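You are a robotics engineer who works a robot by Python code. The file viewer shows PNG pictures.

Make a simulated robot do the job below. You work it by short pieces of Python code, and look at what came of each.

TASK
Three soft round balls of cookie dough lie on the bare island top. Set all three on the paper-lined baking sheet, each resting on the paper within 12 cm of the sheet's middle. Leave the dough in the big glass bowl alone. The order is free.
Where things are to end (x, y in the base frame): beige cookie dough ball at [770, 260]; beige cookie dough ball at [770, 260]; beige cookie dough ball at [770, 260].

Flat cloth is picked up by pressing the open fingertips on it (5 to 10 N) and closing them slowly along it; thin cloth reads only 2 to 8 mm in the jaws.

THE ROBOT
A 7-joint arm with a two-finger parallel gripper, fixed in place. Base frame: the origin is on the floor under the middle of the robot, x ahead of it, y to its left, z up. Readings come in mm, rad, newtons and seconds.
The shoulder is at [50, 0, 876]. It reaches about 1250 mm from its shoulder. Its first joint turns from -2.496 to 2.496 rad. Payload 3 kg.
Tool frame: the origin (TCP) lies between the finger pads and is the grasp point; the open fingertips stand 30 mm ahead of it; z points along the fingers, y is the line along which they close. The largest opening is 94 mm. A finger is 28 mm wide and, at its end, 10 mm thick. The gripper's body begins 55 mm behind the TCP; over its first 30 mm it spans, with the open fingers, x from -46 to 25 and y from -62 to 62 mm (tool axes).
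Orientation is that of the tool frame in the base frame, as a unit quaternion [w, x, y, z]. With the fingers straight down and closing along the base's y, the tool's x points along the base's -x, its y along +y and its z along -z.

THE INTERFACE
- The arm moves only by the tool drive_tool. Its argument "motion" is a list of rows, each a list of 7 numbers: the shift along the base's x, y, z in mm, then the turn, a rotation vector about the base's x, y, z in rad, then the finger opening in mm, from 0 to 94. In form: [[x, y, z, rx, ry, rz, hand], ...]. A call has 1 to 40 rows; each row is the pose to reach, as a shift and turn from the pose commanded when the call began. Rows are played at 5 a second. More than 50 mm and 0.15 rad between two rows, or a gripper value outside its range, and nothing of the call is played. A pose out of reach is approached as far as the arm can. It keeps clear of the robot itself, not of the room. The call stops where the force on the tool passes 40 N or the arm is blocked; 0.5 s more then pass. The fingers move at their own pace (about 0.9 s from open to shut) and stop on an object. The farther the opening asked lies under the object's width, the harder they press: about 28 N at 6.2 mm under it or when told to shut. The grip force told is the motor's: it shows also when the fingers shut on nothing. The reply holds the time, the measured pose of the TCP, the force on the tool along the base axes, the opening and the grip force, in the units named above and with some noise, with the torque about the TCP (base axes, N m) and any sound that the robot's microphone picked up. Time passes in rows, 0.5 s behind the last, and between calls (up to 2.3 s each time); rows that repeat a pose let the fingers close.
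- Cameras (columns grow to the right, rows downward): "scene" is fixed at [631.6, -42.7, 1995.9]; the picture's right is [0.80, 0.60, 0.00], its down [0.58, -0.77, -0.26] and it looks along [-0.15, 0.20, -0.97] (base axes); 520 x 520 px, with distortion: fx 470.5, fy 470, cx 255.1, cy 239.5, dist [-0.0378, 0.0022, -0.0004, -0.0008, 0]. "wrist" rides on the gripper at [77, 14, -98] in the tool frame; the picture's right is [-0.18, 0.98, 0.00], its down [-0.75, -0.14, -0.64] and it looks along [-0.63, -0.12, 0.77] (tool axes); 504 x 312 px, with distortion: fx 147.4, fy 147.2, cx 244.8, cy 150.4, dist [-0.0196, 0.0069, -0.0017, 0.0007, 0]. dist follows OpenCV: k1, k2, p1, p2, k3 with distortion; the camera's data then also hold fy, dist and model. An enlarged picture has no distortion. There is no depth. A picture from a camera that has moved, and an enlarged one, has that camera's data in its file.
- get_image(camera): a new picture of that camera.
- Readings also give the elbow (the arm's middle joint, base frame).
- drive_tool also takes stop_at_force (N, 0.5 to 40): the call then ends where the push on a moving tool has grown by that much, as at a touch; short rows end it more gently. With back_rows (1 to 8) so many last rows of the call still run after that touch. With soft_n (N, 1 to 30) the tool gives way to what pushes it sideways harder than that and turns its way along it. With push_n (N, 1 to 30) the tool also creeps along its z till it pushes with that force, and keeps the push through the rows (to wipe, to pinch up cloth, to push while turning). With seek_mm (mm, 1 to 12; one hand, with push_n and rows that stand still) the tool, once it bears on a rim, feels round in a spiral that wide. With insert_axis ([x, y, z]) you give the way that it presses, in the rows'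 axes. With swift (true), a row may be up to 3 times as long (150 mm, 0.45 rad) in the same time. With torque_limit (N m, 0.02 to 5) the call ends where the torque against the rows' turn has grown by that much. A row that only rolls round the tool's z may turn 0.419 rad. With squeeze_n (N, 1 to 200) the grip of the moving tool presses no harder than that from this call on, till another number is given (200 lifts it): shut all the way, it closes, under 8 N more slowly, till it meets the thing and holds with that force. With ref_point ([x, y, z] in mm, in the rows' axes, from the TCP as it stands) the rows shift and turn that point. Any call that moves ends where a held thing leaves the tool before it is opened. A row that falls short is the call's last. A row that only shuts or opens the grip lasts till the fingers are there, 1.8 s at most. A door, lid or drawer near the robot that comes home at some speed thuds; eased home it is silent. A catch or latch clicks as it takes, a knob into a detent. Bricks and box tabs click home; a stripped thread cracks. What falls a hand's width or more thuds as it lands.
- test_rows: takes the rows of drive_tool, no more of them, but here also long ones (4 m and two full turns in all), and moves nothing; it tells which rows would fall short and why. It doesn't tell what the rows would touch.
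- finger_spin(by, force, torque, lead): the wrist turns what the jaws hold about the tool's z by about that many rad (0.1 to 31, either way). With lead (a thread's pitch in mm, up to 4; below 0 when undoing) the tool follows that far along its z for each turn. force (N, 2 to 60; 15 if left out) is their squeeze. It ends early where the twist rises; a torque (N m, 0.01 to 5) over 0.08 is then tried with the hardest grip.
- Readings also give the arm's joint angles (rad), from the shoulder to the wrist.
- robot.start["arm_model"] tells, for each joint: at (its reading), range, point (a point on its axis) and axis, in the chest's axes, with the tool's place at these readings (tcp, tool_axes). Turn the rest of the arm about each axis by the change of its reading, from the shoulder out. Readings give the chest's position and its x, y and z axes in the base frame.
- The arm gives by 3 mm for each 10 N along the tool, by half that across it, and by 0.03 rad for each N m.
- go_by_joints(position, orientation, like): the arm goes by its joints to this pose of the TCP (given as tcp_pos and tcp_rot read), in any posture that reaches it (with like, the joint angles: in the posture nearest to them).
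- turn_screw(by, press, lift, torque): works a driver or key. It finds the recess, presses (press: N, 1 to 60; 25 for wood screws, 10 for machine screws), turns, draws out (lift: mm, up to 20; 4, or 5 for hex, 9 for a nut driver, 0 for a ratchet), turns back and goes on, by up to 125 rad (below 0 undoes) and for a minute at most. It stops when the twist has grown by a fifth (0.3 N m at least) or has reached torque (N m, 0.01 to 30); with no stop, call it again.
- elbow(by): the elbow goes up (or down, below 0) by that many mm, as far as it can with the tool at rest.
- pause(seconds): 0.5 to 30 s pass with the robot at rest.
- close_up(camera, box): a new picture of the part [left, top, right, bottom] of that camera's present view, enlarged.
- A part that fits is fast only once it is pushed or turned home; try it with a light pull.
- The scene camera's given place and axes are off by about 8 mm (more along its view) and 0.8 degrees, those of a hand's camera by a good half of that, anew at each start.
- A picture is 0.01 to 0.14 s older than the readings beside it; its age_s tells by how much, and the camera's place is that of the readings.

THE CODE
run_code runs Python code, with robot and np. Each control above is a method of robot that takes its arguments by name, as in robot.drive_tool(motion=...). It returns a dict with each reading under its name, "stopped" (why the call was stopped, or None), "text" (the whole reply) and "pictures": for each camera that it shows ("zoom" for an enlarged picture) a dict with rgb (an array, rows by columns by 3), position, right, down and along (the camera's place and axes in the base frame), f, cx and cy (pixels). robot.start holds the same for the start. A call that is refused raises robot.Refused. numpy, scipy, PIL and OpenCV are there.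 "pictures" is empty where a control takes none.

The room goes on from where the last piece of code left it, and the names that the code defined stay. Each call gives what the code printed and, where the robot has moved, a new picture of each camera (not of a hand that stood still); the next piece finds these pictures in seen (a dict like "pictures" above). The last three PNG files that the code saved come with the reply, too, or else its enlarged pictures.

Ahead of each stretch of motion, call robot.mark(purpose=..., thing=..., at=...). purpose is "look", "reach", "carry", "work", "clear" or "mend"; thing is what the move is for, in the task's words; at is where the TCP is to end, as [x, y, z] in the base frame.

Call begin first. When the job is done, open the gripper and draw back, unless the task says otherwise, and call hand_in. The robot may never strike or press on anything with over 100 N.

Request:
begin()

```text
The code runs in /workdir/runs/start0.
t: 0.0
tcp_pos: [213.1, 474.0, 1122.8]
tcp_rot: [0.0, 0.0, 1.0, 0.0]
ft_force: [0.3, -0.2, -0.5]
ft_torque: [0.0, 0.0, 0.01]
gripper_width: 93.8
grip_force: 0.1
joint angles: [-1.243, 0.065, 0.005, 0.414, -0.01, 0.433, 1.244]
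elbow: [134.6, 242.2, 1485.9]
chest position: [-0.3, -0.5, 961.2]
chest axes: [[1.0, -0.0002, 0.0], [0.0002, 1.0, -0.0001], [0.0, 0.0001, 1.0]]
at 0 s; pictures: scene, wrist
```

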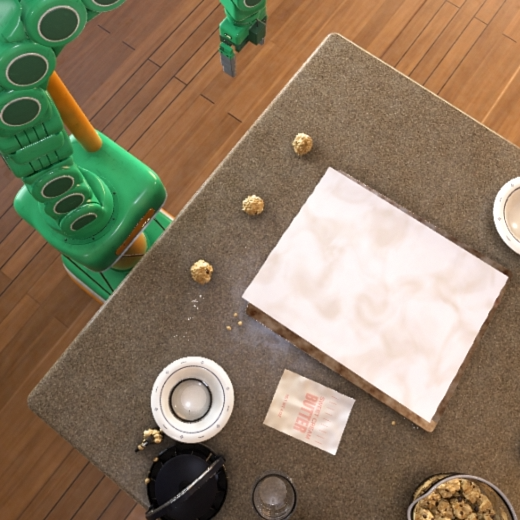

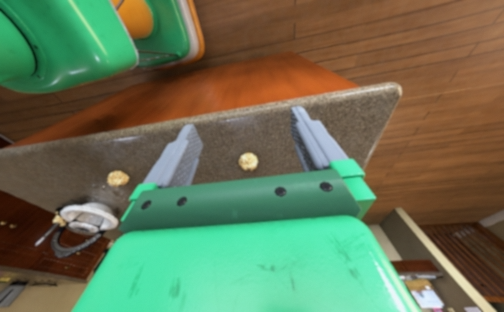

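```python
import json
s=robot.start
print(s.keys())
for k,v in s.items():
    if k!='pictures': print(k,v)
for c,p in s['pictures'].items():
    print(c,{k:v for k,v in p.items() if k!='rgb'})
z1=robot.close_up(camera='scene',box=[170,110,350,290])
print({k:v for k,v in z1['pictures']['zoom'].items() if k!='rgb'},z1['pictures']['zoom']['rgb'].shape)
z2=robot.close_up(camera='wrist',box=[80,90,330,230])
print({k:v for k,v in z2['pictures']['zoom'].items() if k!='rgb'},z2['pictures']['zoom']['rgb'].shape)
```

```text
dict_keys(['stopped', 'text', 't', 'tcp_pos', 'tcp_rot', 'ft_force', 'ft_torque', 'gripper_width', 'grip_force', 'joint angles', 'elbow', 'chest position', 'chest axes', 'pictures', 'arm_model'])
stopped None
text t: 0.0
tcp_pos: [213.1, 474.0, 1122.8]
tcp_rot: [0.0, 0.0, 1.0, 0.0]
ft_force: [0.3, -0.2, -0.5]
ft_torque: [0.0, 0.0, 0.01]
gripper_width: 93.8
grip_force: 0.1
joint angles: [-1.243, 0.065, 0.005, 0.414, -0.01, 0.433, 1.244]
elbow: [134.6, 242.2, 1485.9]
chest position: [-0.3, -0.5, 961.2]
chest axes: [[1.0, -0.0002, 0.0], [0.0002, 1.0, -0.0001], [0.0, 0.0001, 1.0]]
t 0.0
tcp_pos [213.1, 474.0, 1122.8]
tcp_rot [0.0, 0.0, 1.0, 0.0]
ft_force [0.3, -0.2, -0.5]
ft_torque [0.0, 0.0, 0.01]
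gripper_width 93.8
grip_force 0.1
joint angles [-1.243, 0.065, 0.005, 0.414, -0.01, 0.433, 1.244]
elbow [134.6, 242.2, 1485.9]
chest position [-0.3, -0.5, 961.2]
chest axes [[1.0, -0.0002, 0.0], [0.0002, 1.0, -0.0001], [0.0, 0.0001, 1.0]]
arm_model {'at': [-1.24302, 0.06405, 0.00506, 0.41312, -0.0103, 0.43232, 1.24407], 'range': [[-2.46091, 2.46091], [-0.41888, 0.64577], [-0.62832, 0.62832], [-0.29671, 0.64577], [-2.86234, 2.86234], [-0.68068, 0.68068], [-3.00197, 3.00197]], 'point': [[50.0, -0.1, -84.8], [55.0, 14.8, 163.0], [65.5, 44.2, 323.7], [136.2, 244.9, 525.6], [161.5, 319.5, 503.5], [213.9, 474.0, 357.4], [213.9, 474.0, 297.4]], 'axis': [[0.0, 0.0001, -1.0], [-2.8404, 0.9656, 0.0], [0.6319, 1.8588, -0.3818], [-3.7845, 1.2947, 0.0396], [0.3091, 0.9118, -0.2703], [-2.8412, 0.9631, -0.0001], [0.0002, 0.0004, -1.0]], 'slides': [False, False, False, False, False, False, False], 'tcp': [213.9, 474.1, 162.4], 'tool_axes': [[-1.0, 0.0001, -0.0002], [0.0001, 1.0, 0.0004], [0.0002, 0.0004, -1.0]]}
scene {'position': array([ 631.6,  -42.7, 1995.9]), 'right': array([0.7963, 0.6049, 0.    ]), 'down': array([ 0.5849, -0.7699, -0.2552]), 'along': array([-0.1544,  0.2032, -0.9669]), 'f': 470.5, 'cx': 255.1, 'cy': 239.5, 'fy': 470.0, 'dist': array([-0.0378,  0.0022, -0.0004, -0.0008,  0.    ]), 'model': 'radial', 'age_s': 0.063}
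wrist {'position': array([ 138.4,  488.3, 1222.2]), 'right': array([ 0.1862,  0.9825, -0.001 ]), 'down': array([ 0.7537, -0.1422,  0.6416]), 'along': array([ 0.6303, -0.1203, -0.7671]), 'f': 147.4, 'cx': 244.8, 'cy': 150.4, 'fy': 147.2, 'dist': array([-0.0196,  0.0069, -0.0017,  0.0007,  0.    ]), 'model': 'radial', 'age_s': 0.028}
{'position': array([ 631.6,  -42.7, 1995.9]), 'right': array([0.7963, 0.6049, 0.    ]), 'down': array([ 0.5849, -0.7699, -0.2552]), 'along': array([-0.1544,  0.2032, -0.9669]), 'f': 1352.7, 'cx': 245.5, 'cy': 374.3, 'age_s': 0.063} (520, 520, 3)
{'position': array([ 138.4,  488.3, 1222.2]), 'right': array([ 0.1862,  0.9825, -0.001 ]), 'down': array([ 0.7537, -0.1422,  0.6416]), 'along': array([ 0.6303, -0.1203, -0.7671]), 'f': 292.5, 'cx': 333.0, 'cy': 135.9, 'age_s': 0.028} (313, 504, 3)
at 0 s; pictures: 002_zoom.png, 003_zoom.png
```

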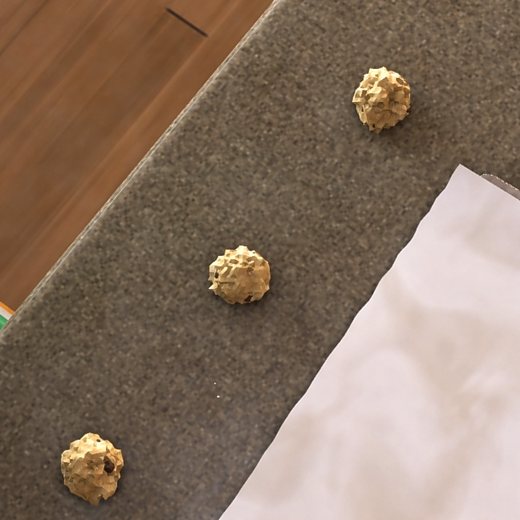

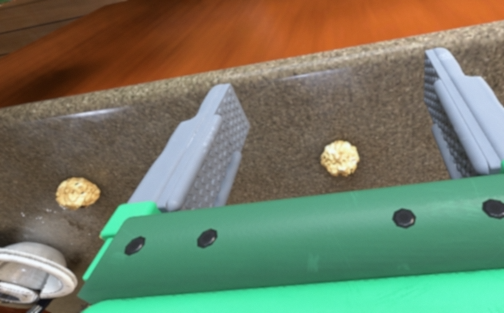

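```python
import cv2
from scipy.spatial.transform import Rotation as R
def ray(p,u,v):
    K=np.array([[p['f'],0,p['cx']],[0,p.get('fy',p['f']),p['cy']],[0,0,1]])
    d=np.array(p['dist'],float) if 'dist' in p else np.zeros(5)
    x,y=cv2.undistortPoints(np.array([[[u,v]]],float),K,d)[0,0]
    r=x*np.array(p['right'])+y*np.array(p['down'])+np.array(p['along'])
    return np.array(p['position'],float),r/np.linalg.norm(r)
def onz(p,u,v,z):
    o,r=ray(p,u,v); return o+r*(z-o[2])/r[2]
def tri(*rays):
    A=np.zeros((3,3));b=np.zeros(3)
    for o,r in rays:
        M=np.eye(3)-np.outer(r,r);A+=M;b+=M@o
    x=np.linalg.solve(A,b)
    return x.round(1),[round(float(np.linalg.norm(np.cross(x-o,r))),1) for o,r in rays]
def proj(p,X):
    d=np.array(X,float)-np.array(p['position'])
    c=np.array([d@p['right'],d@p['down'],d@p['along']])
    K=np.array([[p['f'],0,p['cx']],[0,p.get('fy',p['f']),p['cy']],[0,0,1]])
    dd=np.array(p['dist'],float) if 'dist' in p else np.zeros(5)
    return cv2.projectPoints(c[None],np.zeros(3),np.zeros(3),K,dd)[0].ravel()
S=s['pictures']['scene'];W=s['pictures']['wrist'];Z1=z1['pictures']['zoom'];Z2=z2['pictures']['zoom']
print('A',tri(ray(Z1,381.5,99),ray(Z2,340,158)))
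print('B?',tri(ray(Z1,240,275),ray(Z2,78,192)))
print('C?',tri(ray(Z1,92,468),ray(Z2,78,192)))
print('corner',tri(ray(S,334,33),ray(W,401,85)))
for z in (880,900,920,940):
    print(z,[onz(Z1,*uv,z).round(1) for uv in [(381.5,99),(240,275),(92,468)]])
    print('  sheet',[onz(S,*uv,z).round(1) for uv in [(330,167),(508,276),(431,422),(243,297)]])
z3=robot.close_up(camera='scene',box=[220,140,520,440])
z4=robot.close_up(camera='scene',box=[190,0,290,100])
```

```text
A (array([409. , 444.6, 939.7]), [1.7, 1.7])
B? (array([ 379. ,  195.6, 1014.8]), [53.0, 53.0])
C? (array([410.9,  44. , 937. ]), [1.2, 1.2])
corner (array([279.9, 773.4, 919.1]), [0.5, 0.5])
880 [array([395.8, 470.4, 880. ]), array([395.5, 260.1, 880. ]), array([400.1,  49.4, 880. ])]
  sheet [array([489.9, 461.1, 880. ]), array([999.2, 490.8, 880. ]), array([1025.8,   92.8,  880. ]), array([516.1,  61.7, 880. ])]
900 [array([400. , 461.2, 900. ]), array([399.8, 254.6, 900. ]), array([404.3,  47.7, 900. ])]
  sheet [array([492.5, 452. , 900. ]), array([992.6, 481.2, 900. ]), array([1018.8,   90.3,  900. ]), array([518.2,  59.8, 900. ])]
920 [array([404.2, 452. , 920. ]), array([404. , 249.2, 920. ]), array([408.4,  46.1, 920. ])]
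  sheet [array([495., 443., 920.]), array([986. , 471.7, 920. ]), array([1011.7,   87.9,  920. ]), array([520.3,  58. , 920. ])]
940 [array([408.4, 442.8, 940. ]), array([408.2, 243.8, 940. ]), array([412.6,  44.4, 940. ])]
  sheet [array([497.6, 434. , 940. ]), array([979.4, 462.1, 940. ]), array([1004.6,   85.5,  940. ]), array([522.3,  56.1, 940. ])]
at 0 s; pictures: 004_zoom.png, 005_zoom.png
```

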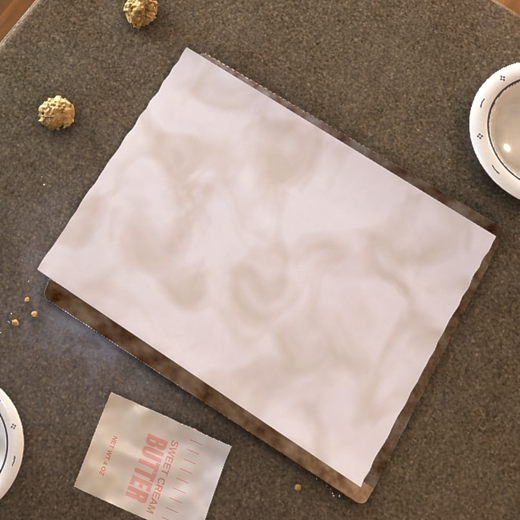

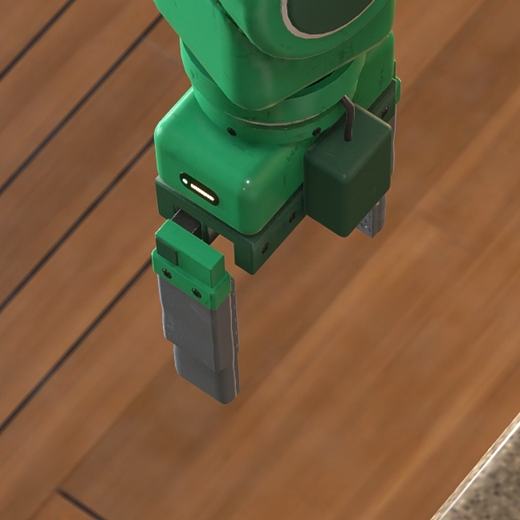

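```python
p0=np.array(s['tcp_pos'])
pts=[(409,444,1030),(409,444,952),(409,444,1030),(825,262,1030),(825,262,960),(825,262,1030),(409,245,1030),(409,245,952),(409,245,1030),(742,312,1030),(742,312,960),(742,312,1030),(411,44,1030),(411,44,952),(411,44,1030),(742,208,1030),(742,208,960),(742,208,1080)]
r=robot.test_rows(motion=[list(np.array(p)-p0)+[0,0,0,94] for p in pts])
print(r['text'])
for b in ([282,124,322,164],[233,185,273,225],[182,251,222,291]):
    z=robot.close_up(camera='scene',box=b)
    print({k:v for k,v in z['pictures']['zoom'].items() if k in('f','cx','cy')})
```

```text
every row is in reach
{'f': 6076.9, 'cx': -347.6, 'cy': 1497.4}
{'f': 6104.1, 'cx': 286.6, 'cy': 708.3}
{'f': 6090.4, 'cx': 947.6, 'cy': -148.6}
at 0 s; pictures: scene, wrist, 007_zoom.png, 008_zoom.png, 009_zoom.png
```

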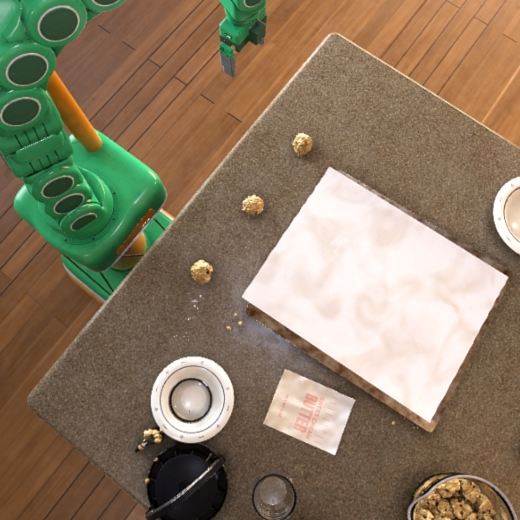

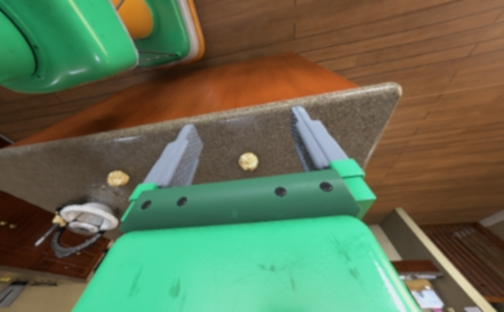

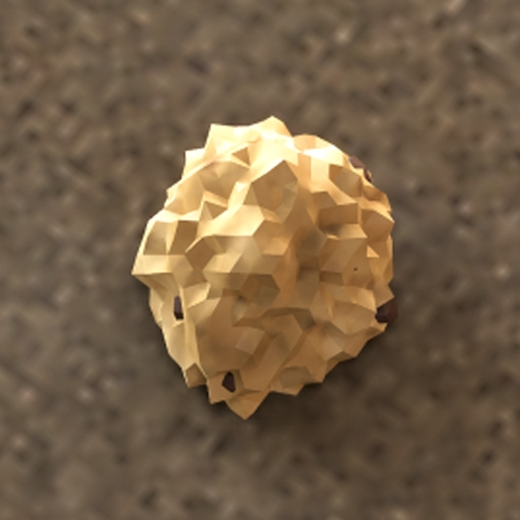

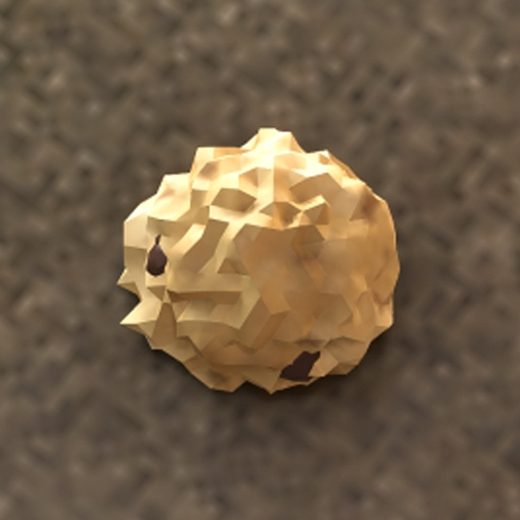

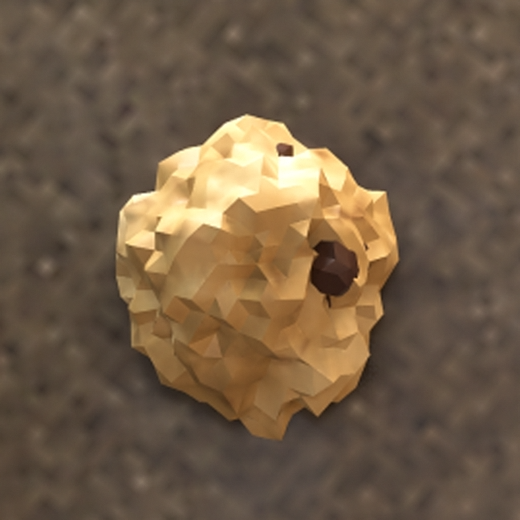

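```python
cmd=p0.copy(); hand=94.0
def bez(ctrl,n=300):
    c=np.array(ctrl,float); t=np.linspace(0,1,n)[:,None,None]
    P=np.repeat(c[None],n,0)
    while P.shape[1]>1: P=(1-t)*P[:,:-1]+t*P[:,1:]
    return P[:,0]
def plan(ctrl,h=None,step=40,nmin=3):
    P=bez([cmd]+list(ctrl))
    L=np.r_[0,np.cumsum(np.linalg.norm(np.diff(P,axis=0),axis=1))]
    n=max(nmin,int(np.ceil(1.5*L[-1]/step)))
    t=np.arange(1,n+1)/n; e=3*t**2-2*t**3
    Q=np.stack([np.interp(e*L[-1],L,P[:,i]) for i in range(3)],1)
    hh=hand+(0 if h is None else (h-hand))*t
    return [[float(a) for a in q-cmd]+[0,0,0,float(g)] for q,g in zip(Q,hh)]
def show(r):
    print({k:r.get(k) for k in ('t','stopped','tcp_pos','tcp_rot','ft_force','ft_torque','gripper_width','grip_force')})
def go(ctrl,h=None,step=40,nmin=3,**kw):
    global cmd,hand
    rows=plan(ctrl,h,step,nmin)
    r=robot.drive_tool(motion=rows,**kw)
    cmd=np.array(ctrl[-1],float) if not r['stopped'] else np.array(r['tcp_pos'],float)
    if h is not None: hand=float(h)
    print(r['text'])
    return r
robot.mark(purpose='reach',thing='cookie dough ball',at=[409,444,952])
r=go([(390,447,1100),(409,444,1015)],h=84)
W1=r['pictures']['wrist'];S1=r['pictures']['scene']
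uv=proj(W1,(409,444,939));print(uv)
ZA=robot.close_up(camera='wrist',box=[int(uv[0]-80),int(uv[1]-50),int(uv[0]+80),int(uv[1]+50)])['pictures']['zoom']
```

```text
t: 2.3
tcp_pos: [410.9, 445.2, 1014.5]
tcp_rot: [0.0, 0.0, 1.0, 0.002]
ft_force: [-0.2, 0.1, -0.9]
ft_torque: [-0.03, 0.02, -0.02]
gripper_width: 84.2
grip_force: 0.0
joint angles: [-0.988, 0.141, 0.106, 0.407, -0.215, 0.365, 0.998]
elbow: [291.6, 262.1, 1416.0]
joints allow a turn about the tool's z of: [2.443, -4.363]
chest position: [-0.3, -0.5, 961.2]
chest axes: [[1.0, -0.0002, -0.0001], [0.0002, 1.0, -0.0001], [0.0001, 0.0001, 1.0]]
Traceback (most recent call last):
  File "code4", line 27, in <module>
    W1=r['pictures']['wrist'];S1=r['pictures']['scene']
       ~~~~~~~~~~~~~^^^^^^^^^
KeyError: 'wrist'
at 2 s; pictures: scene, wrist
```

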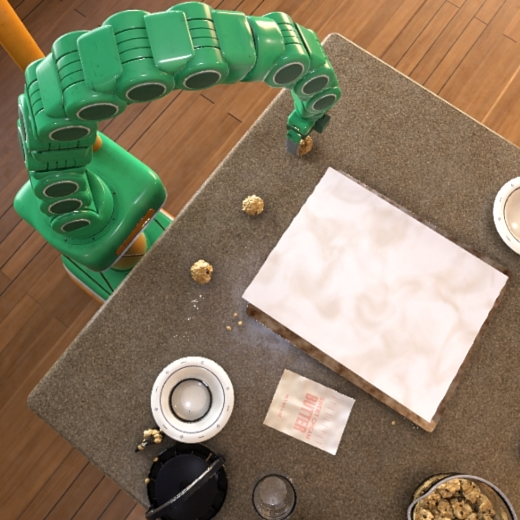

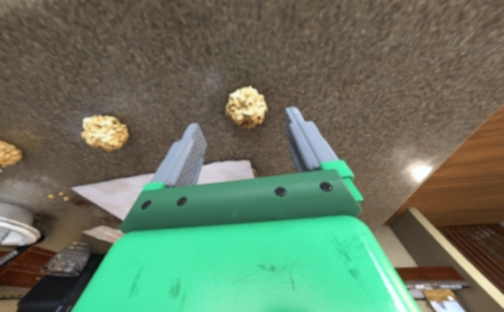

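```python
W1=seen['wrist'];S1=seen['scene']
print({k:v for k,v in W1.items() if k!='rgb'})
uv=proj(W1,(409,444,939));print(uv,proj(W1,(409,245,939)))
ZA=robot.close_up(camera='wrist',box=[186,70,306,145])['pictures']['zoom']
ZB=robot.close_up(camera='wrist',box=[30,105,200,215])['pictures']['zoom']
ZS=robot.close_up(camera='scene',box=[200,265,290,355])['pictures']['zoom']
for z in (ZA,ZB,ZS): print({k:v for k,v in z.items() if k!='rgb'},z['rgb'].shape)
```

```text
{'position': array([ 333.8,  459.4, 1112.3]), 'right': array([0.1833, 0.9831, 0.0031]), 'down': array([ 0.7536, -0.1425,  0.6417]), 'along': array([ 0.6312, -0.1153, -0.7669]), 'f': 147.4, 'cx': 244.8, 'cy': 150.4, 'fy': 147.2, 'dist': array([-0.0196,  0.0069, -0.0017,  0.0007,  0.    ]), 'model': 'radial', 'age_s': 0.038}
[243.27772469 108.10574262] [104.81724408 133.17914539]
{'position': array([ 333.8,  459.4, 1112.3]), 'right': array([0.1833, 0.9831, 0.0031]), 'down': array([ 0.7536, -0.1425,  0.6417]), 'along': array([ 0.6312, -0.1153, -0.7669]), 'f': 609.6, 'cx': 247.2, 'cy': 334.6, 'age_s': 0.038} (313, 504, 3)
{'position': array([ 333.8,  459.4, 1112.3]), 'right': array([0.1833, 0.9831, 0.0031]), 'down': array([ 0.7536, -0.1425,  0.6417]), 'along': array([ 0.6312, -0.1153, -0.7669]), 'f': 412.1, 'cx': 619.2, 'cy': 128.0, 'age_s': 0.038} (313, 504, 3)
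{'position': array([ 631.6,  -42.7, 1995.9]), 'right': array([0.7963, 0.6049, 0.    ]), 'down': array([ 0.5849, -0.7699, -0.2552]), 'along': array([-0.1544,  0.2032, -0.9669]), 'f': 2706.8, 'cx': 317.9, 'cy': -147.1, 'age_s': 0.04} (520, 520, 3)
at 2 s; pictures: 013_zoom.png, 014_zoom.png, 015_zoom.png
```

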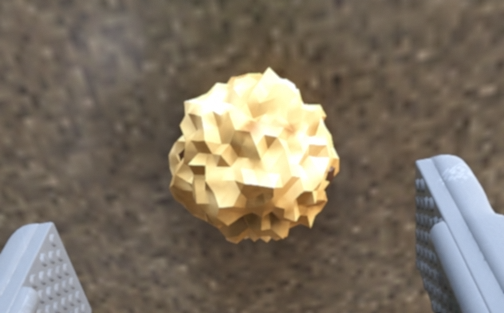

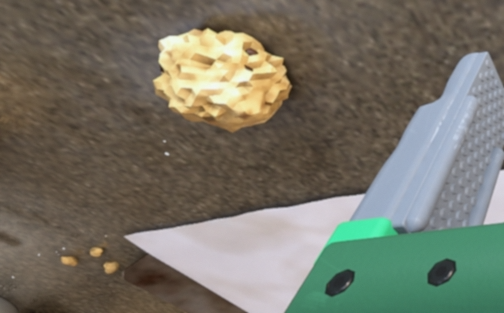

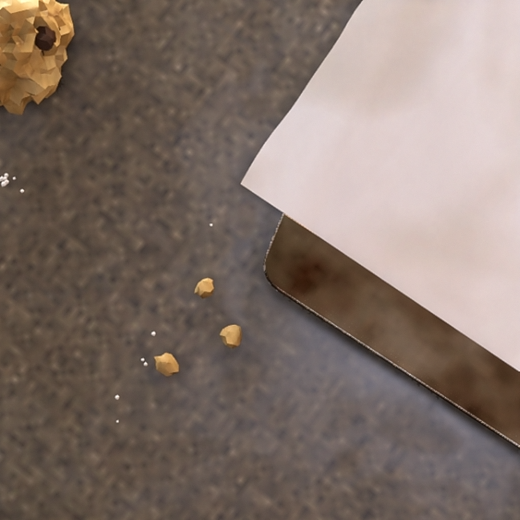

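```python
print('A ww',tri(ray(ZA,253,158),ray(Z2,340,158)))
print('A ws',tri(ray(ZA,253,158),ray(Z1,381.5,99)))
print('A all',tri(ray(ZA,253,158),ray(Z1,381.5,99),ray(Z2,340,158)))
print('B',tri(ray(ZB,221,78),ray(Z1,240,275)))
print('paper corner',tri(ray(ZB,124,236),ray(ZS,241,184)))
print('paper corner2',tri(ray(W1,250,160.5),ray(Z1,460,164)))
for a,b in [((96,252),(205,287)),((111,267),(231,335)),((69,261),(167,364))]:
    print('crumb',tri(ray(ZB,*a),ray(ZS,*b)))
# fingertip check
T=np.array(r['tcp_pos'])
for sx in(-1,1):
  for sy in (-1,1):
    print(sx,sy,proj(ZA,T+[sx*10,sy*42,-30]),proj(ZA,T+[sx*14,sy*42,-30]))
```

```text
A ww (array([407.5, 447.2, 942.8]), [0.7, 0.7])
A ws (array([408.8, 446. , 936.7]), [2.0, 2.0])
A all (array([409.1, 445.8, 939.1]), [1.9, 2.5, 1.3])
B (array([408.1, 244.3, 938.4]), [0.2, 0.2])
paper corner (array([518.6,  55.2, 929.7]), [0.4, 0.4])
paper corner2 (array([496.8, 436.3, 939.9]), [2.0, 2.0])
crumb (array([531.9,  14.8, 929.5]), [0.4, 0.4])
crumb (array([551.4,   6.3, 929.6]), [0.4, 0.4])
crumb (array([538.3, -17.6, 929.6]), [0.6, 0.6])
-1 -1 [ 67.25082352 237.31603779] [ 61.00564341 222.8812825 ]
-1 1 [421.57334263 177.24570554] [421.52357107 160.64603798]
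1 -1 [ 95.51037786 302.63356979] [100.63374616 314.47543286]
1 1 [421.79703121 251.84967539] [421.8373192  265.28641137]
at 2 s; pictures: none, as the robot has not moved
```

```python
r=go([(408,446,956)],h=72,step=25)
r=robot.drive_tool(motion=[[0,0,0,0,0,0,0]],squeeze_n=4);hand=0.0
print(r['text'])
```

```text
t: 3.4
tcp_pos: [408.5, 444.7, 959.4]
tcp_rot: [0.0, 0.0, 1.0, 0.0]
ft_force: [-0.3, -4.3, 9.2]
ft_torque: [-0.11, -0.11, 0.03]
gripper_width: 71.9
grip_force: 0.0
joint angles: [-0.97, 0.159, 0.094, 0.429, -0.208, 0.316, 1.005]
elbow: [300.7, 277.6, 1385.8]
joints allow a turn about the tool's z of: [2.443, -4.363]
chest position: [-0.3, -0.6, 961.2]
chest axes: [[1.0, -0.0002, 0.0], [0.0002, 1.0, 0.0], [0.0, 0.0, 1.0]]
t: 5.7
tcp_pos: [407.2, 445.5, 959.0]
tcp_rot: [0.0, 0.001, 1.0, 0.0]
ft_force: [-0.2, -0.5, 6.3]
mean force: [-1.02, -0.85, 8.41]
ft_torque: [-0.14, -0.12, -0.05]
gripper_width: 40.8
grip_force: 3.1
joint angles: [-0.972, 0.159, 0.094, 0.429, -0.206, 0.316, 1.007]
elbow: [301.6, 279.8, 1385.2]
joints allow a turn about the tool's z of: [2.443, -4.363]
chest position: [-0.3, -0.6, 961.2]
chest axes: [[1.0, -0.0002, 0.0], [0.0002, 1.0, 0.0], [0.0, 0.0, 1.0]]
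at 6 s; pictures: scene, wrist
```

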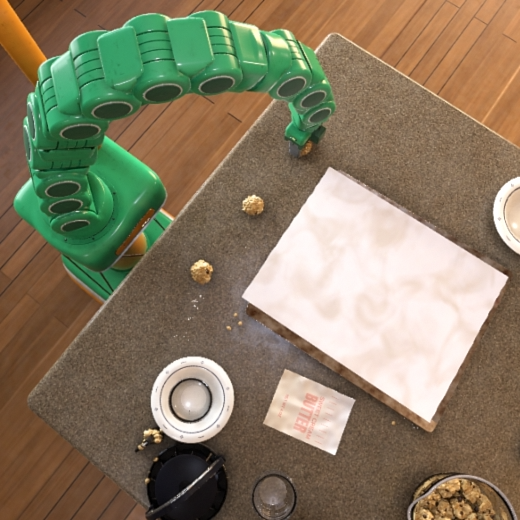

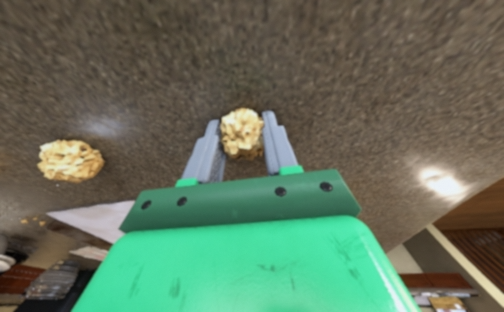

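```python
W2=seen['wrist']
ZA2=robot.close_up(camera='wrist',box=[180,95,308,175])['pictures']['zoom']
ZB2=robot.close_up(camera='wrist',box=[0,125,180,237])['pictures']['zoom']
ZS2=robot.close_up(camera='scene',box=[270,110,350,190])['pictures']['zoom']
```

```text
at 6 s; pictures: 019_zoom.png, 020_zoom.png, 021_zoom.png
```

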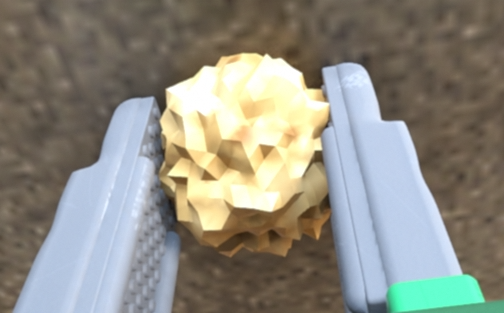

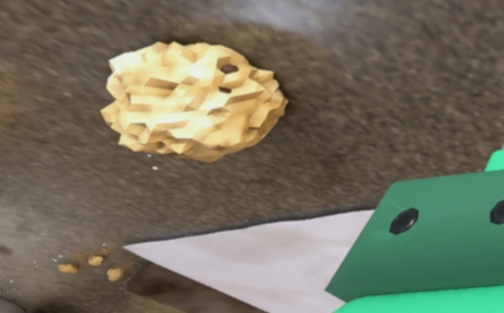

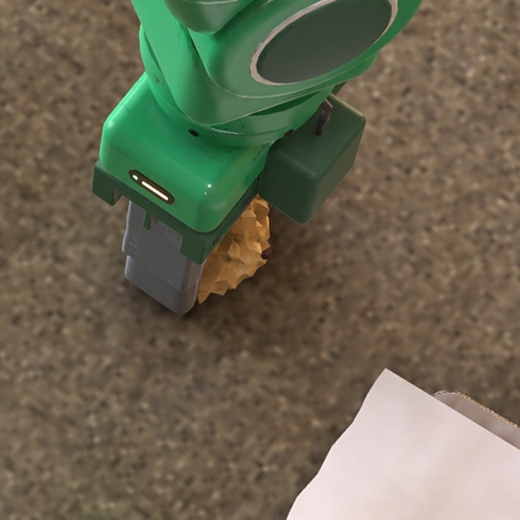

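```python
robot.mark(purpose='carry',thing='cookie dough ball',at=[820,260,966])
r=go([(408,446,1075),(820,260,1075),(820,260,985)],step=42)
```

```text
t: 9.8
tcp_pos: [821.0, 259.9, 985.3]
tcp_rot: [-0.001, 0.001, 1.0, -0.001]
ft_force: [-0.5, -0.6, -0.4]
ft_torque: [0.03, -0.01, 0.02]
gripper_width: 36.2
grip_force: 2.5
joint angles: [-0.614, 0.396, 0.187, 0.038, -0.14, 0.59, 0.239]
elbow: [561.0, 194.4, 1247.2]
joints allow a turn about the tool's z of: [2.793, -3.491]
chest position: [-0.2, -0.5, 961.2]
chest axes: [[1.0, -0.0002, -0.0001], [0.0002, 1.0, -0.0001], [0.0001, 0.0001, 1.0]]
at 10 s; pictures: scene, wrist
```

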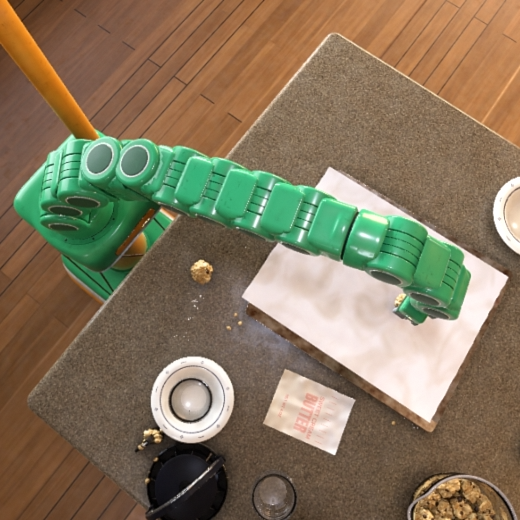

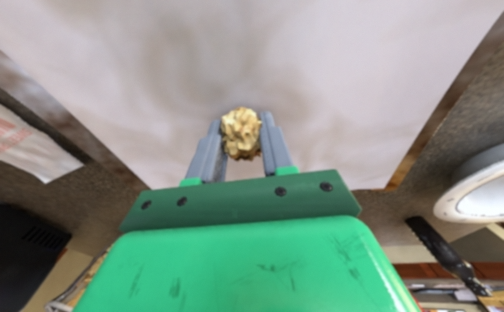

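```python
W3=seen['wrist'];S3=seen['scene']
q=robot.close_up(camera='wrist',box=[180,95,308,175]);ZA3=q['pictures']['zoom'];print(q['text'])
Z3=z3['pictures']['zoom']
print(tri(ray(W3,384,188),ray(Z3,495,237)))
print(tri(ray(W3,46,183),ray(S,335,455)),tri(ray(W3,84,165),ray(S,355,400)))
```

```text
3.88 times; it has an f, cx and cy of its own
(array([980.1, 457.4, 942.6]), [0.3, 0.3])
(array([879.5, -91.3, 932.1]), [0.3, 0.3]) (array([848.3,  25. , 940.6]), [0.5, 0.5])
at 10 s; pictures: 024_zoom.png
```

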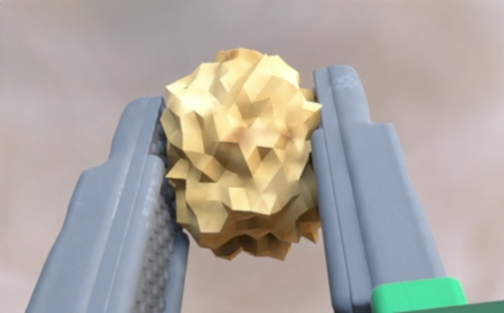

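```python
rows=[[0,0,-4.5*i,0,0,0,0] for i in range(1,7)]
r=robot.drive_tool(motion=rows,stop_at_force=2,squeeze_n=2);print(r['text'])
cmd=np.array(r['tcp_pos'],float) if r['stopped'] else cmd+[0,0,-27]
if r['stopped'] and r['tcp_pos'][2]<976:
    robot.mark(purpose='clear',thing='cookie dough ball',at=[820,260,1025])
    r=robot.drive_tool(motion=[[0,0,1,0,0,0,50],[0,0,2,0,0,0,64],[0,0,4,0,0,0,70]]);hand=70.0;cmd=cmd+[0,0,4]
    print(r['text'])
```

```text
t: 11.6
tcp_pos: [821.0, 260.7, 964.2]
tcp_rot: [-0.001, 0.001, 1.0, 0.0]
ft_force: [1.8, -0.3, 1.7]
ft_torque: [0.02, 0.0, -0.03]
gripper_width: 36.2
grip_force: 1.6
joint angles: [-0.616, 0.394, 0.188, 0.058, -0.141, 0.569, 0.246]
elbow: [561.0, 198.3, 1244.1]
joints allow a turn about the tool's z of: [2.793, -3.491]
chest position: [-0.2, -0.5, 961.2]
chest axes: [[1.0, -0.0002, -0.0001], [0.0002, 1.0, -0.0001], [0.0001, 0.0001, 1.0]]
stopped in row 6: the force on the tool changed by as much as was asked; the commanded pose now lies on the row's line, as far along as the tool got
t: 12.5
tcp_pos: [820.7, 260.6, 968.1]
tcp_rot: [0.0, 0.001, 1.0, 0.0]
ft_force: [0.2, 0.6, -0.1]
ft_torque: [-0.02, 0.01, -0.01]
gripper_width: 69.8
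grip_force: 0.2
joint angles: [-0.616, 0.393, 0.188, 0.058, -0.143, 0.569, 0.246]
elbow: [560.7, 195.3, 1244.8]
joints allow a turn about the tool's z of: [2.793, -3.491]
chest position: [-0.2, -0.5, 961.2]
chest axes: [[1.0, -0.0002, -0.0001], [0.0002, 1.0, -0.0001], [0.0001, 0.0001, 1.0]]
at 12 s; pictures: scene, wrist
```

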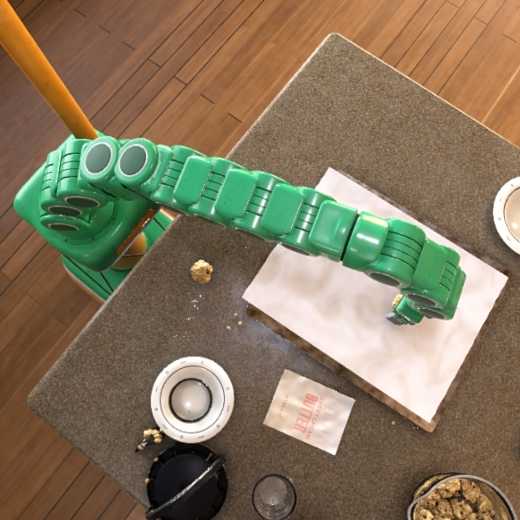

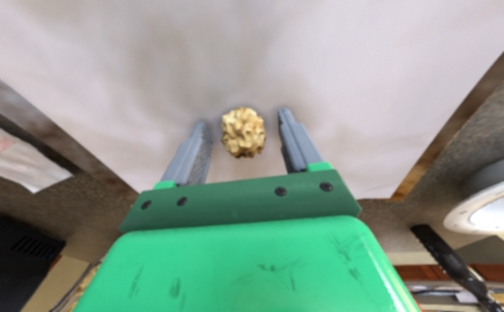

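```python
ZA4=robot.close_up(camera='wrist',box=[180,95,308,175])['pictures']['zoom']
print('A',tri(ray(ZA,253,158),ray(Z2,340,158),ray(ZA2,246,154)),tri(ray(ZA,253,158),ray(ZA2,246,154)))
print('B',tri(ray(ZB,221,78),ray(ZB2,196,101)),tri(ray(ZB,221,78),ray(ZB2,196,101),ray(Z1,240,275)))
for z in (940,945,950):
    print(z,'A',onz(ZA,253,158,z).round(1),onz(ZA2,246,154,z).round(1),onz(Z1,381.5,99,z).round(1),'B',onz(ZB,221,78,z).round(1),onz(Z1,240,275,z).round(1),'C',onz(Z1,92,468,z).round(1))
```

```text
A (array([406.9, 446.5, 943.5]), [1.5, 0.2, 1.6]) (array([405.6, 446.7, 946. ]), [1.6, 1.6])
B (array([406.7, 249.7, 942.6]), [0.4, 0.4]) (array([408.4, 244.3, 939. ]), [0.6, 0.8, 0.5])
940 A [408.8 447.7 940. ] [408.9 444.4 940. ] [408.4 442.8 940. ] B [407.5 246.4 940. ] [408.2 243.8 940. ] C [412.6  44.4 940. ]
945 A [406.6 448.  945. ] [405.7 445.1 945. ] [409.5 440.5 945. ] B [405.4 252.6 945. ] [409.3 242.4 945. ] C [413.6  44.  945. ]
950 A [404.4 448.4 950. ] [402.4 445.8 950. ] [410.5 438.2 950. ] B [403.2 258.8 950. ] [410.4 241.1 950. ] C [414.6  43.6 950. ]
at 12 s; pictures: 028_zoom.png
```

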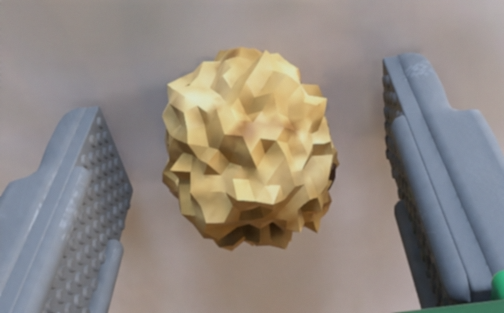

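```python
robot.mark(purpose='reach',thing='cookie dough ball',at=[406,248,962])
r=go([(820,260,1085),(406,248,1075),(406,248,1008)],h=76,step=45)
W5=robot.get_image(camera='wrist')['pictures']['wrist']
ZB5=robot.close_up(camera='wrist',box=[180,70,308,150])['pictures']['zoom']
print(proj(ZB5,(406,248,945)),ZB5['position'])
```

```text
t: 15.9
tcp_pos: [403.0, 247.9, 1009.5]
tcp_rot: [0.0, 0.001, 1.0, 0.0]
ft_force: [-0.2, 0.0, 0.0]
ft_torque: [-0.01, -0.01, 0.0]
gripper_width: 75.7
grip_force: 0.0
joint angles: [-0.639, 0.042, 0.063, 0.536, -0.161, 0.293, 0.728]
elbow: [266.4, 125.3, 1446.2]
joints allow a turn about the tool's z of: [2.793, -4.363]
chest position: [-0.3, -0.5, 961.2]
chest axes: [[1.0, -0.0002, -0.0001], [0.0002, 1.0, -0.0001], [0.0001, 0.0001, 1.0]]
[256.91466831 177.16612936] [ 326.2  262.4 1107.2]
at 16 s; pictures: scene, wrist, 031_zoom.png
```

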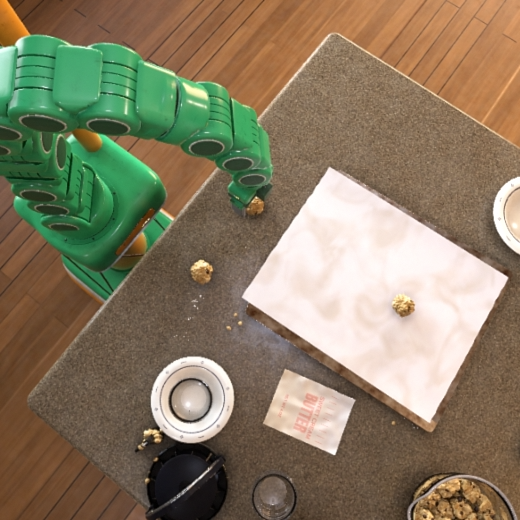

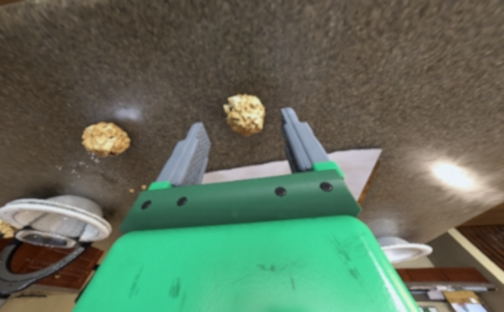

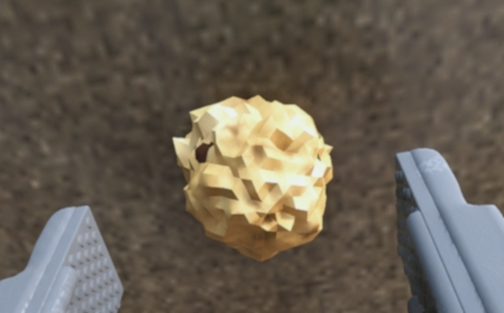

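```python
r=go([(406,248,962.5)],h=68,step=22)
r=robot.drive_tool(motion=[[0,0,0,0,0,0,0]],squeeze_n=2);hand=0.0;show(r)
zg=r['tcp_pos'][2]
robot.close_up(camera='wrist',box=[180,95,308,175])
if 32<r['gripper_width']<54 and r['grip_force']>0.8:
    robot.mark(purpose='carry',thing='cookie dough ball',at=[745,312,967])
    r=go([(406,248,1065),(745,312,1065),(745,312,978)],step=42)
    robot.close_up(camera='wrist',box=[180,95,308,175])
```

```text
t: 17.2
tcp_pos: [404.2, 249.2, 963.3]
tcp_rot: [0.0, 0.001, 1.0, 0.0]
ft_force: [-0.2, 0.6, -0.2]
ft_torque: [-0.02, -0.01, -0.02]
gripper_width: 68.9
grip_force: 0.1
joint angles: [-0.63, 0.065, 0.054, 0.555, -0.157, 0.244, 0.728]
elbow: [288.7, 143.5, 1423.3]
joints allow a turn about the tool's z of: [2.967, -4.363]
chest position: [-0.3, -0.5, 961.2]
chest axes: [[1.0, -0.0002, -0.0001], [0.0002, 1.0, -0.0001], [0.0001, 0.0001, 1.0]]
{'t': 19.5, 'stopped': None, 'tcp_pos': [405.8, 249.5, 964.6], 'tcp_rot': [-0.001, 0.001, 1.0, 0.0], 'ft_force': [0.4, -0.7, 0.4], 'ft_torque': [0.0, 0.0, 0.01], 'gripper_width': 39.0, 'grip_force': 1.7}
t: 23.0
tcp_pos: [745.1, 311.8, 979.0]
tcp_rot: [-0.001, 0.001, 1.0, 0.0]
ft_force: [-1.2, 0.3, -0.5]
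ft_torque: [0.02, -0.01, -0.03]
gripper_width: 38.9
grip_force: 1.5
joint angles: [-0.627, 0.316, 0.143, 0.176, -0.168, 0.492, 0.408]
elbow: [512.1, 210.3, 1304.0]
joints allow a turn about the tool's z of: [2.793, -3.316]
chest position: [-0.2, -0.5, 961.2]
chest axes: [[1.0, -0.0002, -0.0001], [0.0002, 1.0, -0.0001], [0.0001, 0.0001, 1.0]]
at 23 s; pictures: scene, wrist, 035_zoom.png, 037_zoom.png
```

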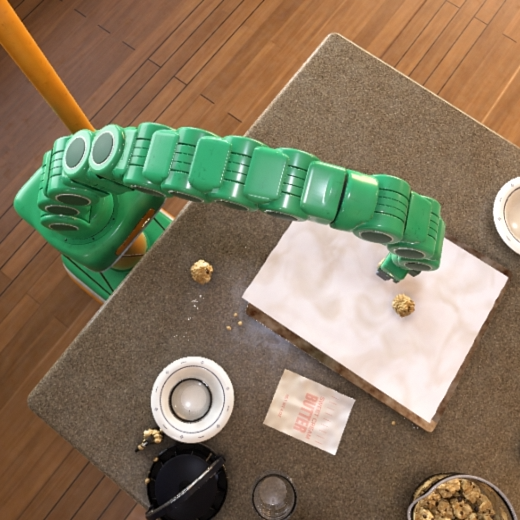

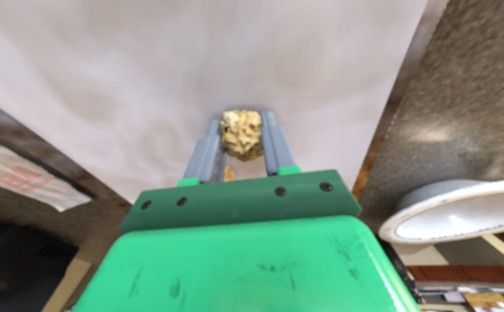

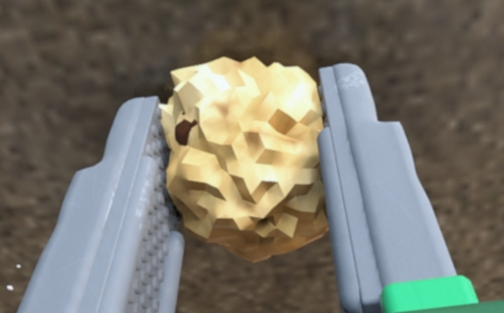

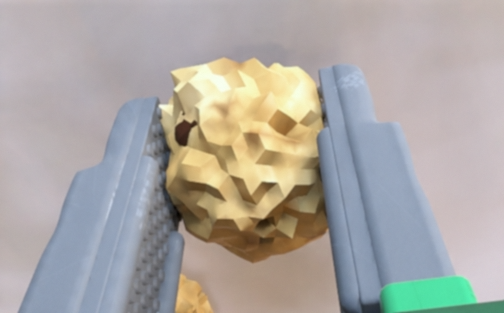

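```python
def setdown(dz,n=4):
    global cmd,hand
    rows=[[0,0,-dz*i/n,0,0,0,0] for i in range(1,n+1)]
    r=robot.drive_tool(motion=rows,stop_at_force=1.5);print(r['text'])
    cmd=np.array([cmd[0],cmd[1],r['tcp_pos'][2]]) if r['stopped'] else cmd+[0,0,-dz]
    if r['tcp_pos'][2]<972:
        robot.mark(purpose='clear',thing='cookie dough ball',at=[float(cmd[0]),float(cmd[1]),float(cmd[2]+4)])
        r=robot.drive_tool(motion=[[0,0,0,0,0,0,52],[0,0,1,0,0,0,64],[0,0,4,0,0,0,70]]);hand=70.0;cmd=cmd+[0,0,4]
        show(r)
    return r
r=setdown(11)
robot.close_up(camera='wrist',box=[180,95,308,175])
print('C',onz(W5,105.5,139,943),tri(ray(W5,105.5,139),ray(Z1,92,468)))
```

```text
t: 24.1
tcp_pos: [744.7, 310.1, 966.7]
tcp_rot: [-0.001, 0.001, 1.0, 0.0]
ft_force: [-0.1, -0.9, 0.8]
ft_torque: [-0.04, -0.02, 0.0]
gripper_width: 38.9
grip_force: 1.3
joint angles: [-0.623, 0.316, 0.145, 0.183, -0.168, 0.48, 0.41]
elbow: [512.9, 208.0, 1302.3]
joints allow a turn about the tool's z of: [2.793, -3.316]
chest position: [-0.2, -0.5, 961.2]
chest axes: [[1.0, -0.0002, -0.0001], [0.0002, 1.0, -0.0001], [0.0001, 0.0001, 1.0]]
{'t': 25.4, 'stopped': None, 'tcp_pos': [745.2, 311.8, 971.0], 'tcp_rot': [-0.001, 0.001, 1.0, -0.001], 'ft_force': [1.0, -0.5, -0.2], 'ft_torque': [-0.02, -0.03, -0.01], 'gripper_width': 69.8, 'grip_force': 0.0}
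C [405.92429772  51.31022137 943.        ] (array([410.4,  44. , 936.5]), [1.6, 1.6])
at 25 s; pictures: scene, wrist, 041_zoom.png
```

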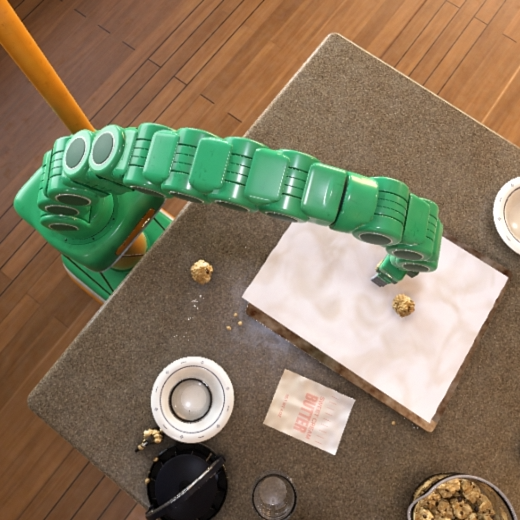

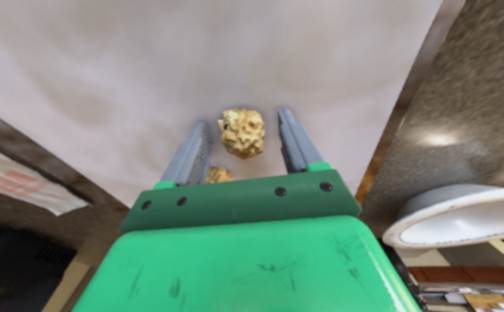

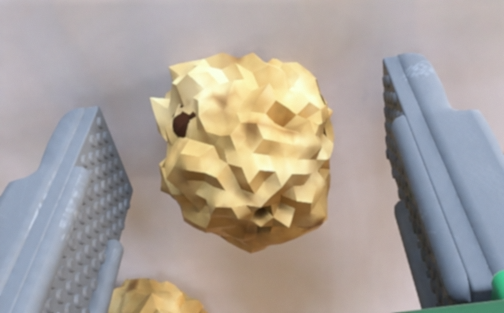

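```python
t=robot.test_rows(motion=[[float(a) for a in np.array(p)-cmd]+[0,0,0,76] for p in [(745,312,1050),(408,49,1040),(408,49,962)]])['text'];print(t)
if 'every row is in reach' in t:
    robot.mark(purpose='reach',thing='cookie dough ball',at=[408,49,963])
    r=go([(745,312,1060),(745,312,1080),(408,49,1070),(408,49,1008)],h=76,step=45)
    ZC=robot.close_up(camera='wrist',box=[180,70,308,150])['pictures']['zoom']
    print(proj(ZC,(408,49,945)),ZC['position'])
```

```text
every row is in reach
t: 29.2
tcp_pos: [407.8, 48.5, 1009.8]
tcp_rot: [0.001, 0.0, 1.0, 0.0]
ft_force: [-0.5, -1.9, -0.7]
ft_torque: [0.0, 0.01, -0.03]
gripper_width: 75.8
grip_force: 0.0
joint angles: [-0.166, -0.012, 0.171, 0.592, -0.456, 0.288, 0.485]
elbow: [244.6, -34.3, 1449.7]
joints allow a turn about the tool's z of: [3.491, -3.84]
chest position: [-0.3, -0.6, 961.2]
chest axes: [[1.0, -0.0002, 0.0], [0.0002, 1.0, 0.0], [0.0, 0.0, 1.0]]
[255.66918313 168.71028844] [ 330.7   63.2 1107.4]
at 29 s; pictures: scene, wrist, 045_zoom.png
```

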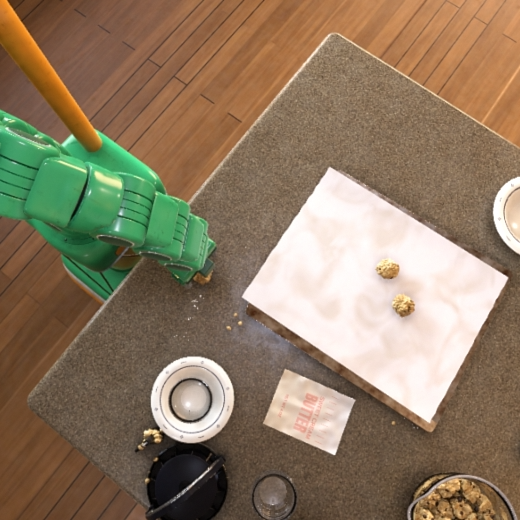

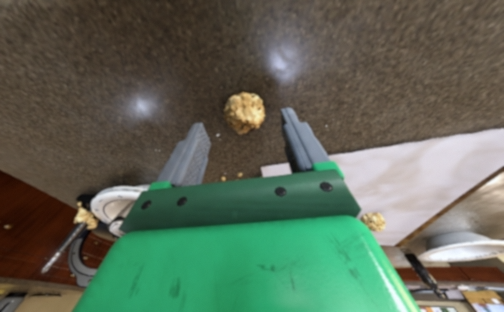

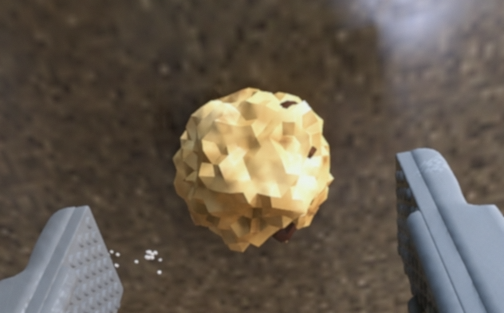

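```python
r=go([(408,48.5,962.5)],h=68,step=22)
r=robot.drive_tool(motion=[[0,0,0,0,0,0,0]],squeeze_n=2);hand=0.0;show(r)
zg=r['tcp_pos'][2]
robot.close_up(camera='wrist',box=[180,95,308,175])
if 32<r['gripper_width']<54 and r['grip_force']>0.8:
    robot.mark(purpose='carry',thing='cookie dough ball',at=[745,210,967])
    r=go([(408,48.5,1065),(745,210,1065),(745,210,978)],step=42)
    robot.close_up(camera='wrist',box=[180,95,308,175])
```

```text
t: 30.4
tcp_pos: [406.6, 47.3, 962.9]
tcp_rot: [0.001, 0.0, 1.0, 0.0]
ft_force: [0.5, 0.2, 0.5]
ft_torque: [-0.02, 0.05, -0.03]
gripper_width: 68.8
grip_force: 0.0
joint angles: [-0.14, 0.012, 0.143, 0.616, -0.456, 0.23, 0.49]
elbow: [275.1, -23.3, 1426.2]
joints allow a turn about the tool's z of: [3.665, -4.014]
chest position: [-0.3, -0.6, 961.2]
chest axes: [[1.0, -0.0002, 0.0], [0.0002, 1.0, 0.0], [0.0, 0.0, 1.0]]
{'t': 32.6, 'stopped': None, 'tcp_pos': [406.6, 47.5, 962.5], 'tcp_rot': [0.0, 0.0, 1.0, 0.0], 'ft_force': [-0.1, 0.0, 0.1], 'ft_torque': [-0.01, -0.01, 0.01], 'gripper_width': 42.0, 'grip_force': 1.9}
t: 36.3
tcp_pos: [743.4, 208.0, 978.1]
tcp_rot: [-0.001, 0.001, 1.0, 0.0]
ft_force: [0.0, -0.2, -0.2]
ft_torque: [0.02, 0.03, 0.02]
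gripper_width: 36.6
grip_force: 2.0
joint angles: [-0.555, 0.274, 0.197, 0.23, -0.269, 0.456, 0.316]
elbow: [510.7, 132.3, 1327.1]
joints allow a turn about the tool's z of: [2.618, -3.316]
chest position: [-0.2, -0.5, 961.2]
chest axes: [[1.0, -0.0002, -0.0001], [0.0002, 1.0, -0.0001], [0.0001, 0.0001, 1.0]]
at 36 s; pictures: scene, wrist, 049_zoom.png, 051_zoom.png
```

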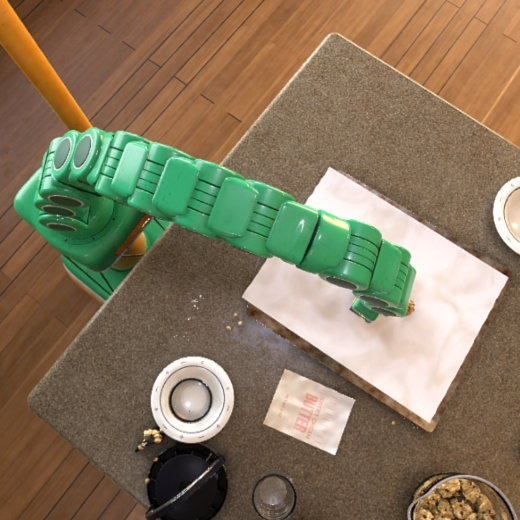

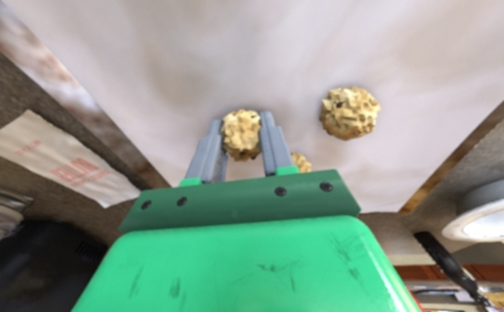

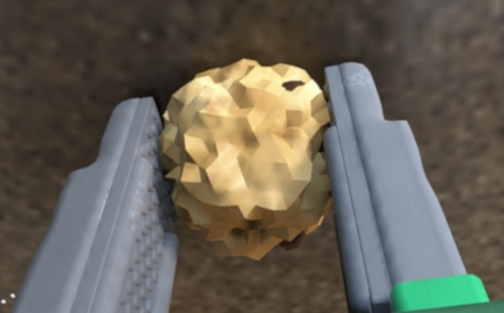

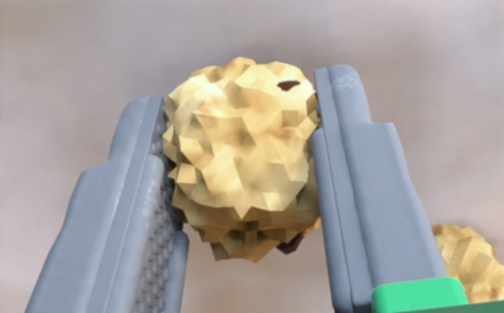

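```python
r=setdown(12)
if r['gripper_width']>60:
    robot.mark(purpose='clear',thing='cookie dough ball',at=[600,210,1100])
    r=go([(745,210,1085),(600,210,1100)],h=90,step=42)
    ZF=robot.close_up(camera='scene',box=[220,140,520,440])['pictures']['zoom']
    ZG=robot.close_up(camera='scene',box=[335,245,435,345])['pictures']['zoom']
```

```text
t: 37.9
tcp_pos: [745.5, 209.1, 966.5]
tcp_rot: [0.0, 0.001, 1.0, 0.0]
ft_force: [-0.3, -0.2, 1.0]
ft_torque: [-0.01, 0.01, 0.04]
gripper_width: 36.4
grip_force: 1.7
joint angles: [-0.555, 0.278, 0.197, 0.234, -0.267, 0.447, 0.318]
elbow: [511.2, 133.9, 1324.5]
joints allow a turn about the tool's z of: [2.618, -3.316]
chest position: [-0.2, -0.5, 961.2]
chest axes: [[1.0, -0.0002, -0.0001], [0.0002, 1.0, -0.0001], [0.0001, 0.0001, 1.0]]
stopped in row 4: the force on the tool changed by as much as was asked; the commanded pose now lies on the row's line, as far along as the tool got
{'t': 39.2, 'stopped': None, 'tcp_pos': [745.6, 210.8, 970.9], 'tcp_rot': [0.0, 0.001, 1.0, 0.0], 'ft_force': [-0.6, 1.1, 0.3], 'ft_torque': [-0.03, 0.02, 0.01], 'gripper_width': 70.3, 'grip_force': 0.1}
t: 41.2
tcp_pos: [600.2, 208.6, 1100.9]
tcp_rot: [0.0, 0.0, 1.0, 0.0]
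ft_force: [1.6, 1.0, 0.4]
ft_torque: [-0.02, -0.01, 0.0]
gripper_width: 90.2
grip_force: 0.0
joint angles: [-0.524, 0.134, 0.133, 0.34, -0.248, 0.457, 0.468]
elbow: [377.7, 99.4, 1449.9]
joints allow a turn about the tool's z of: [2.793, -3.665]
chest position: [-0.2, -0.6, 961.2]
chest axes: [[1.0, -0.0002, -0.0001], [0.0002, 1.0, 0.0], [0.0001, 0.0, 1.0]]
at 41 s; pictures: scene, wrist, 056_zoom.png, 057_zoom.png
```

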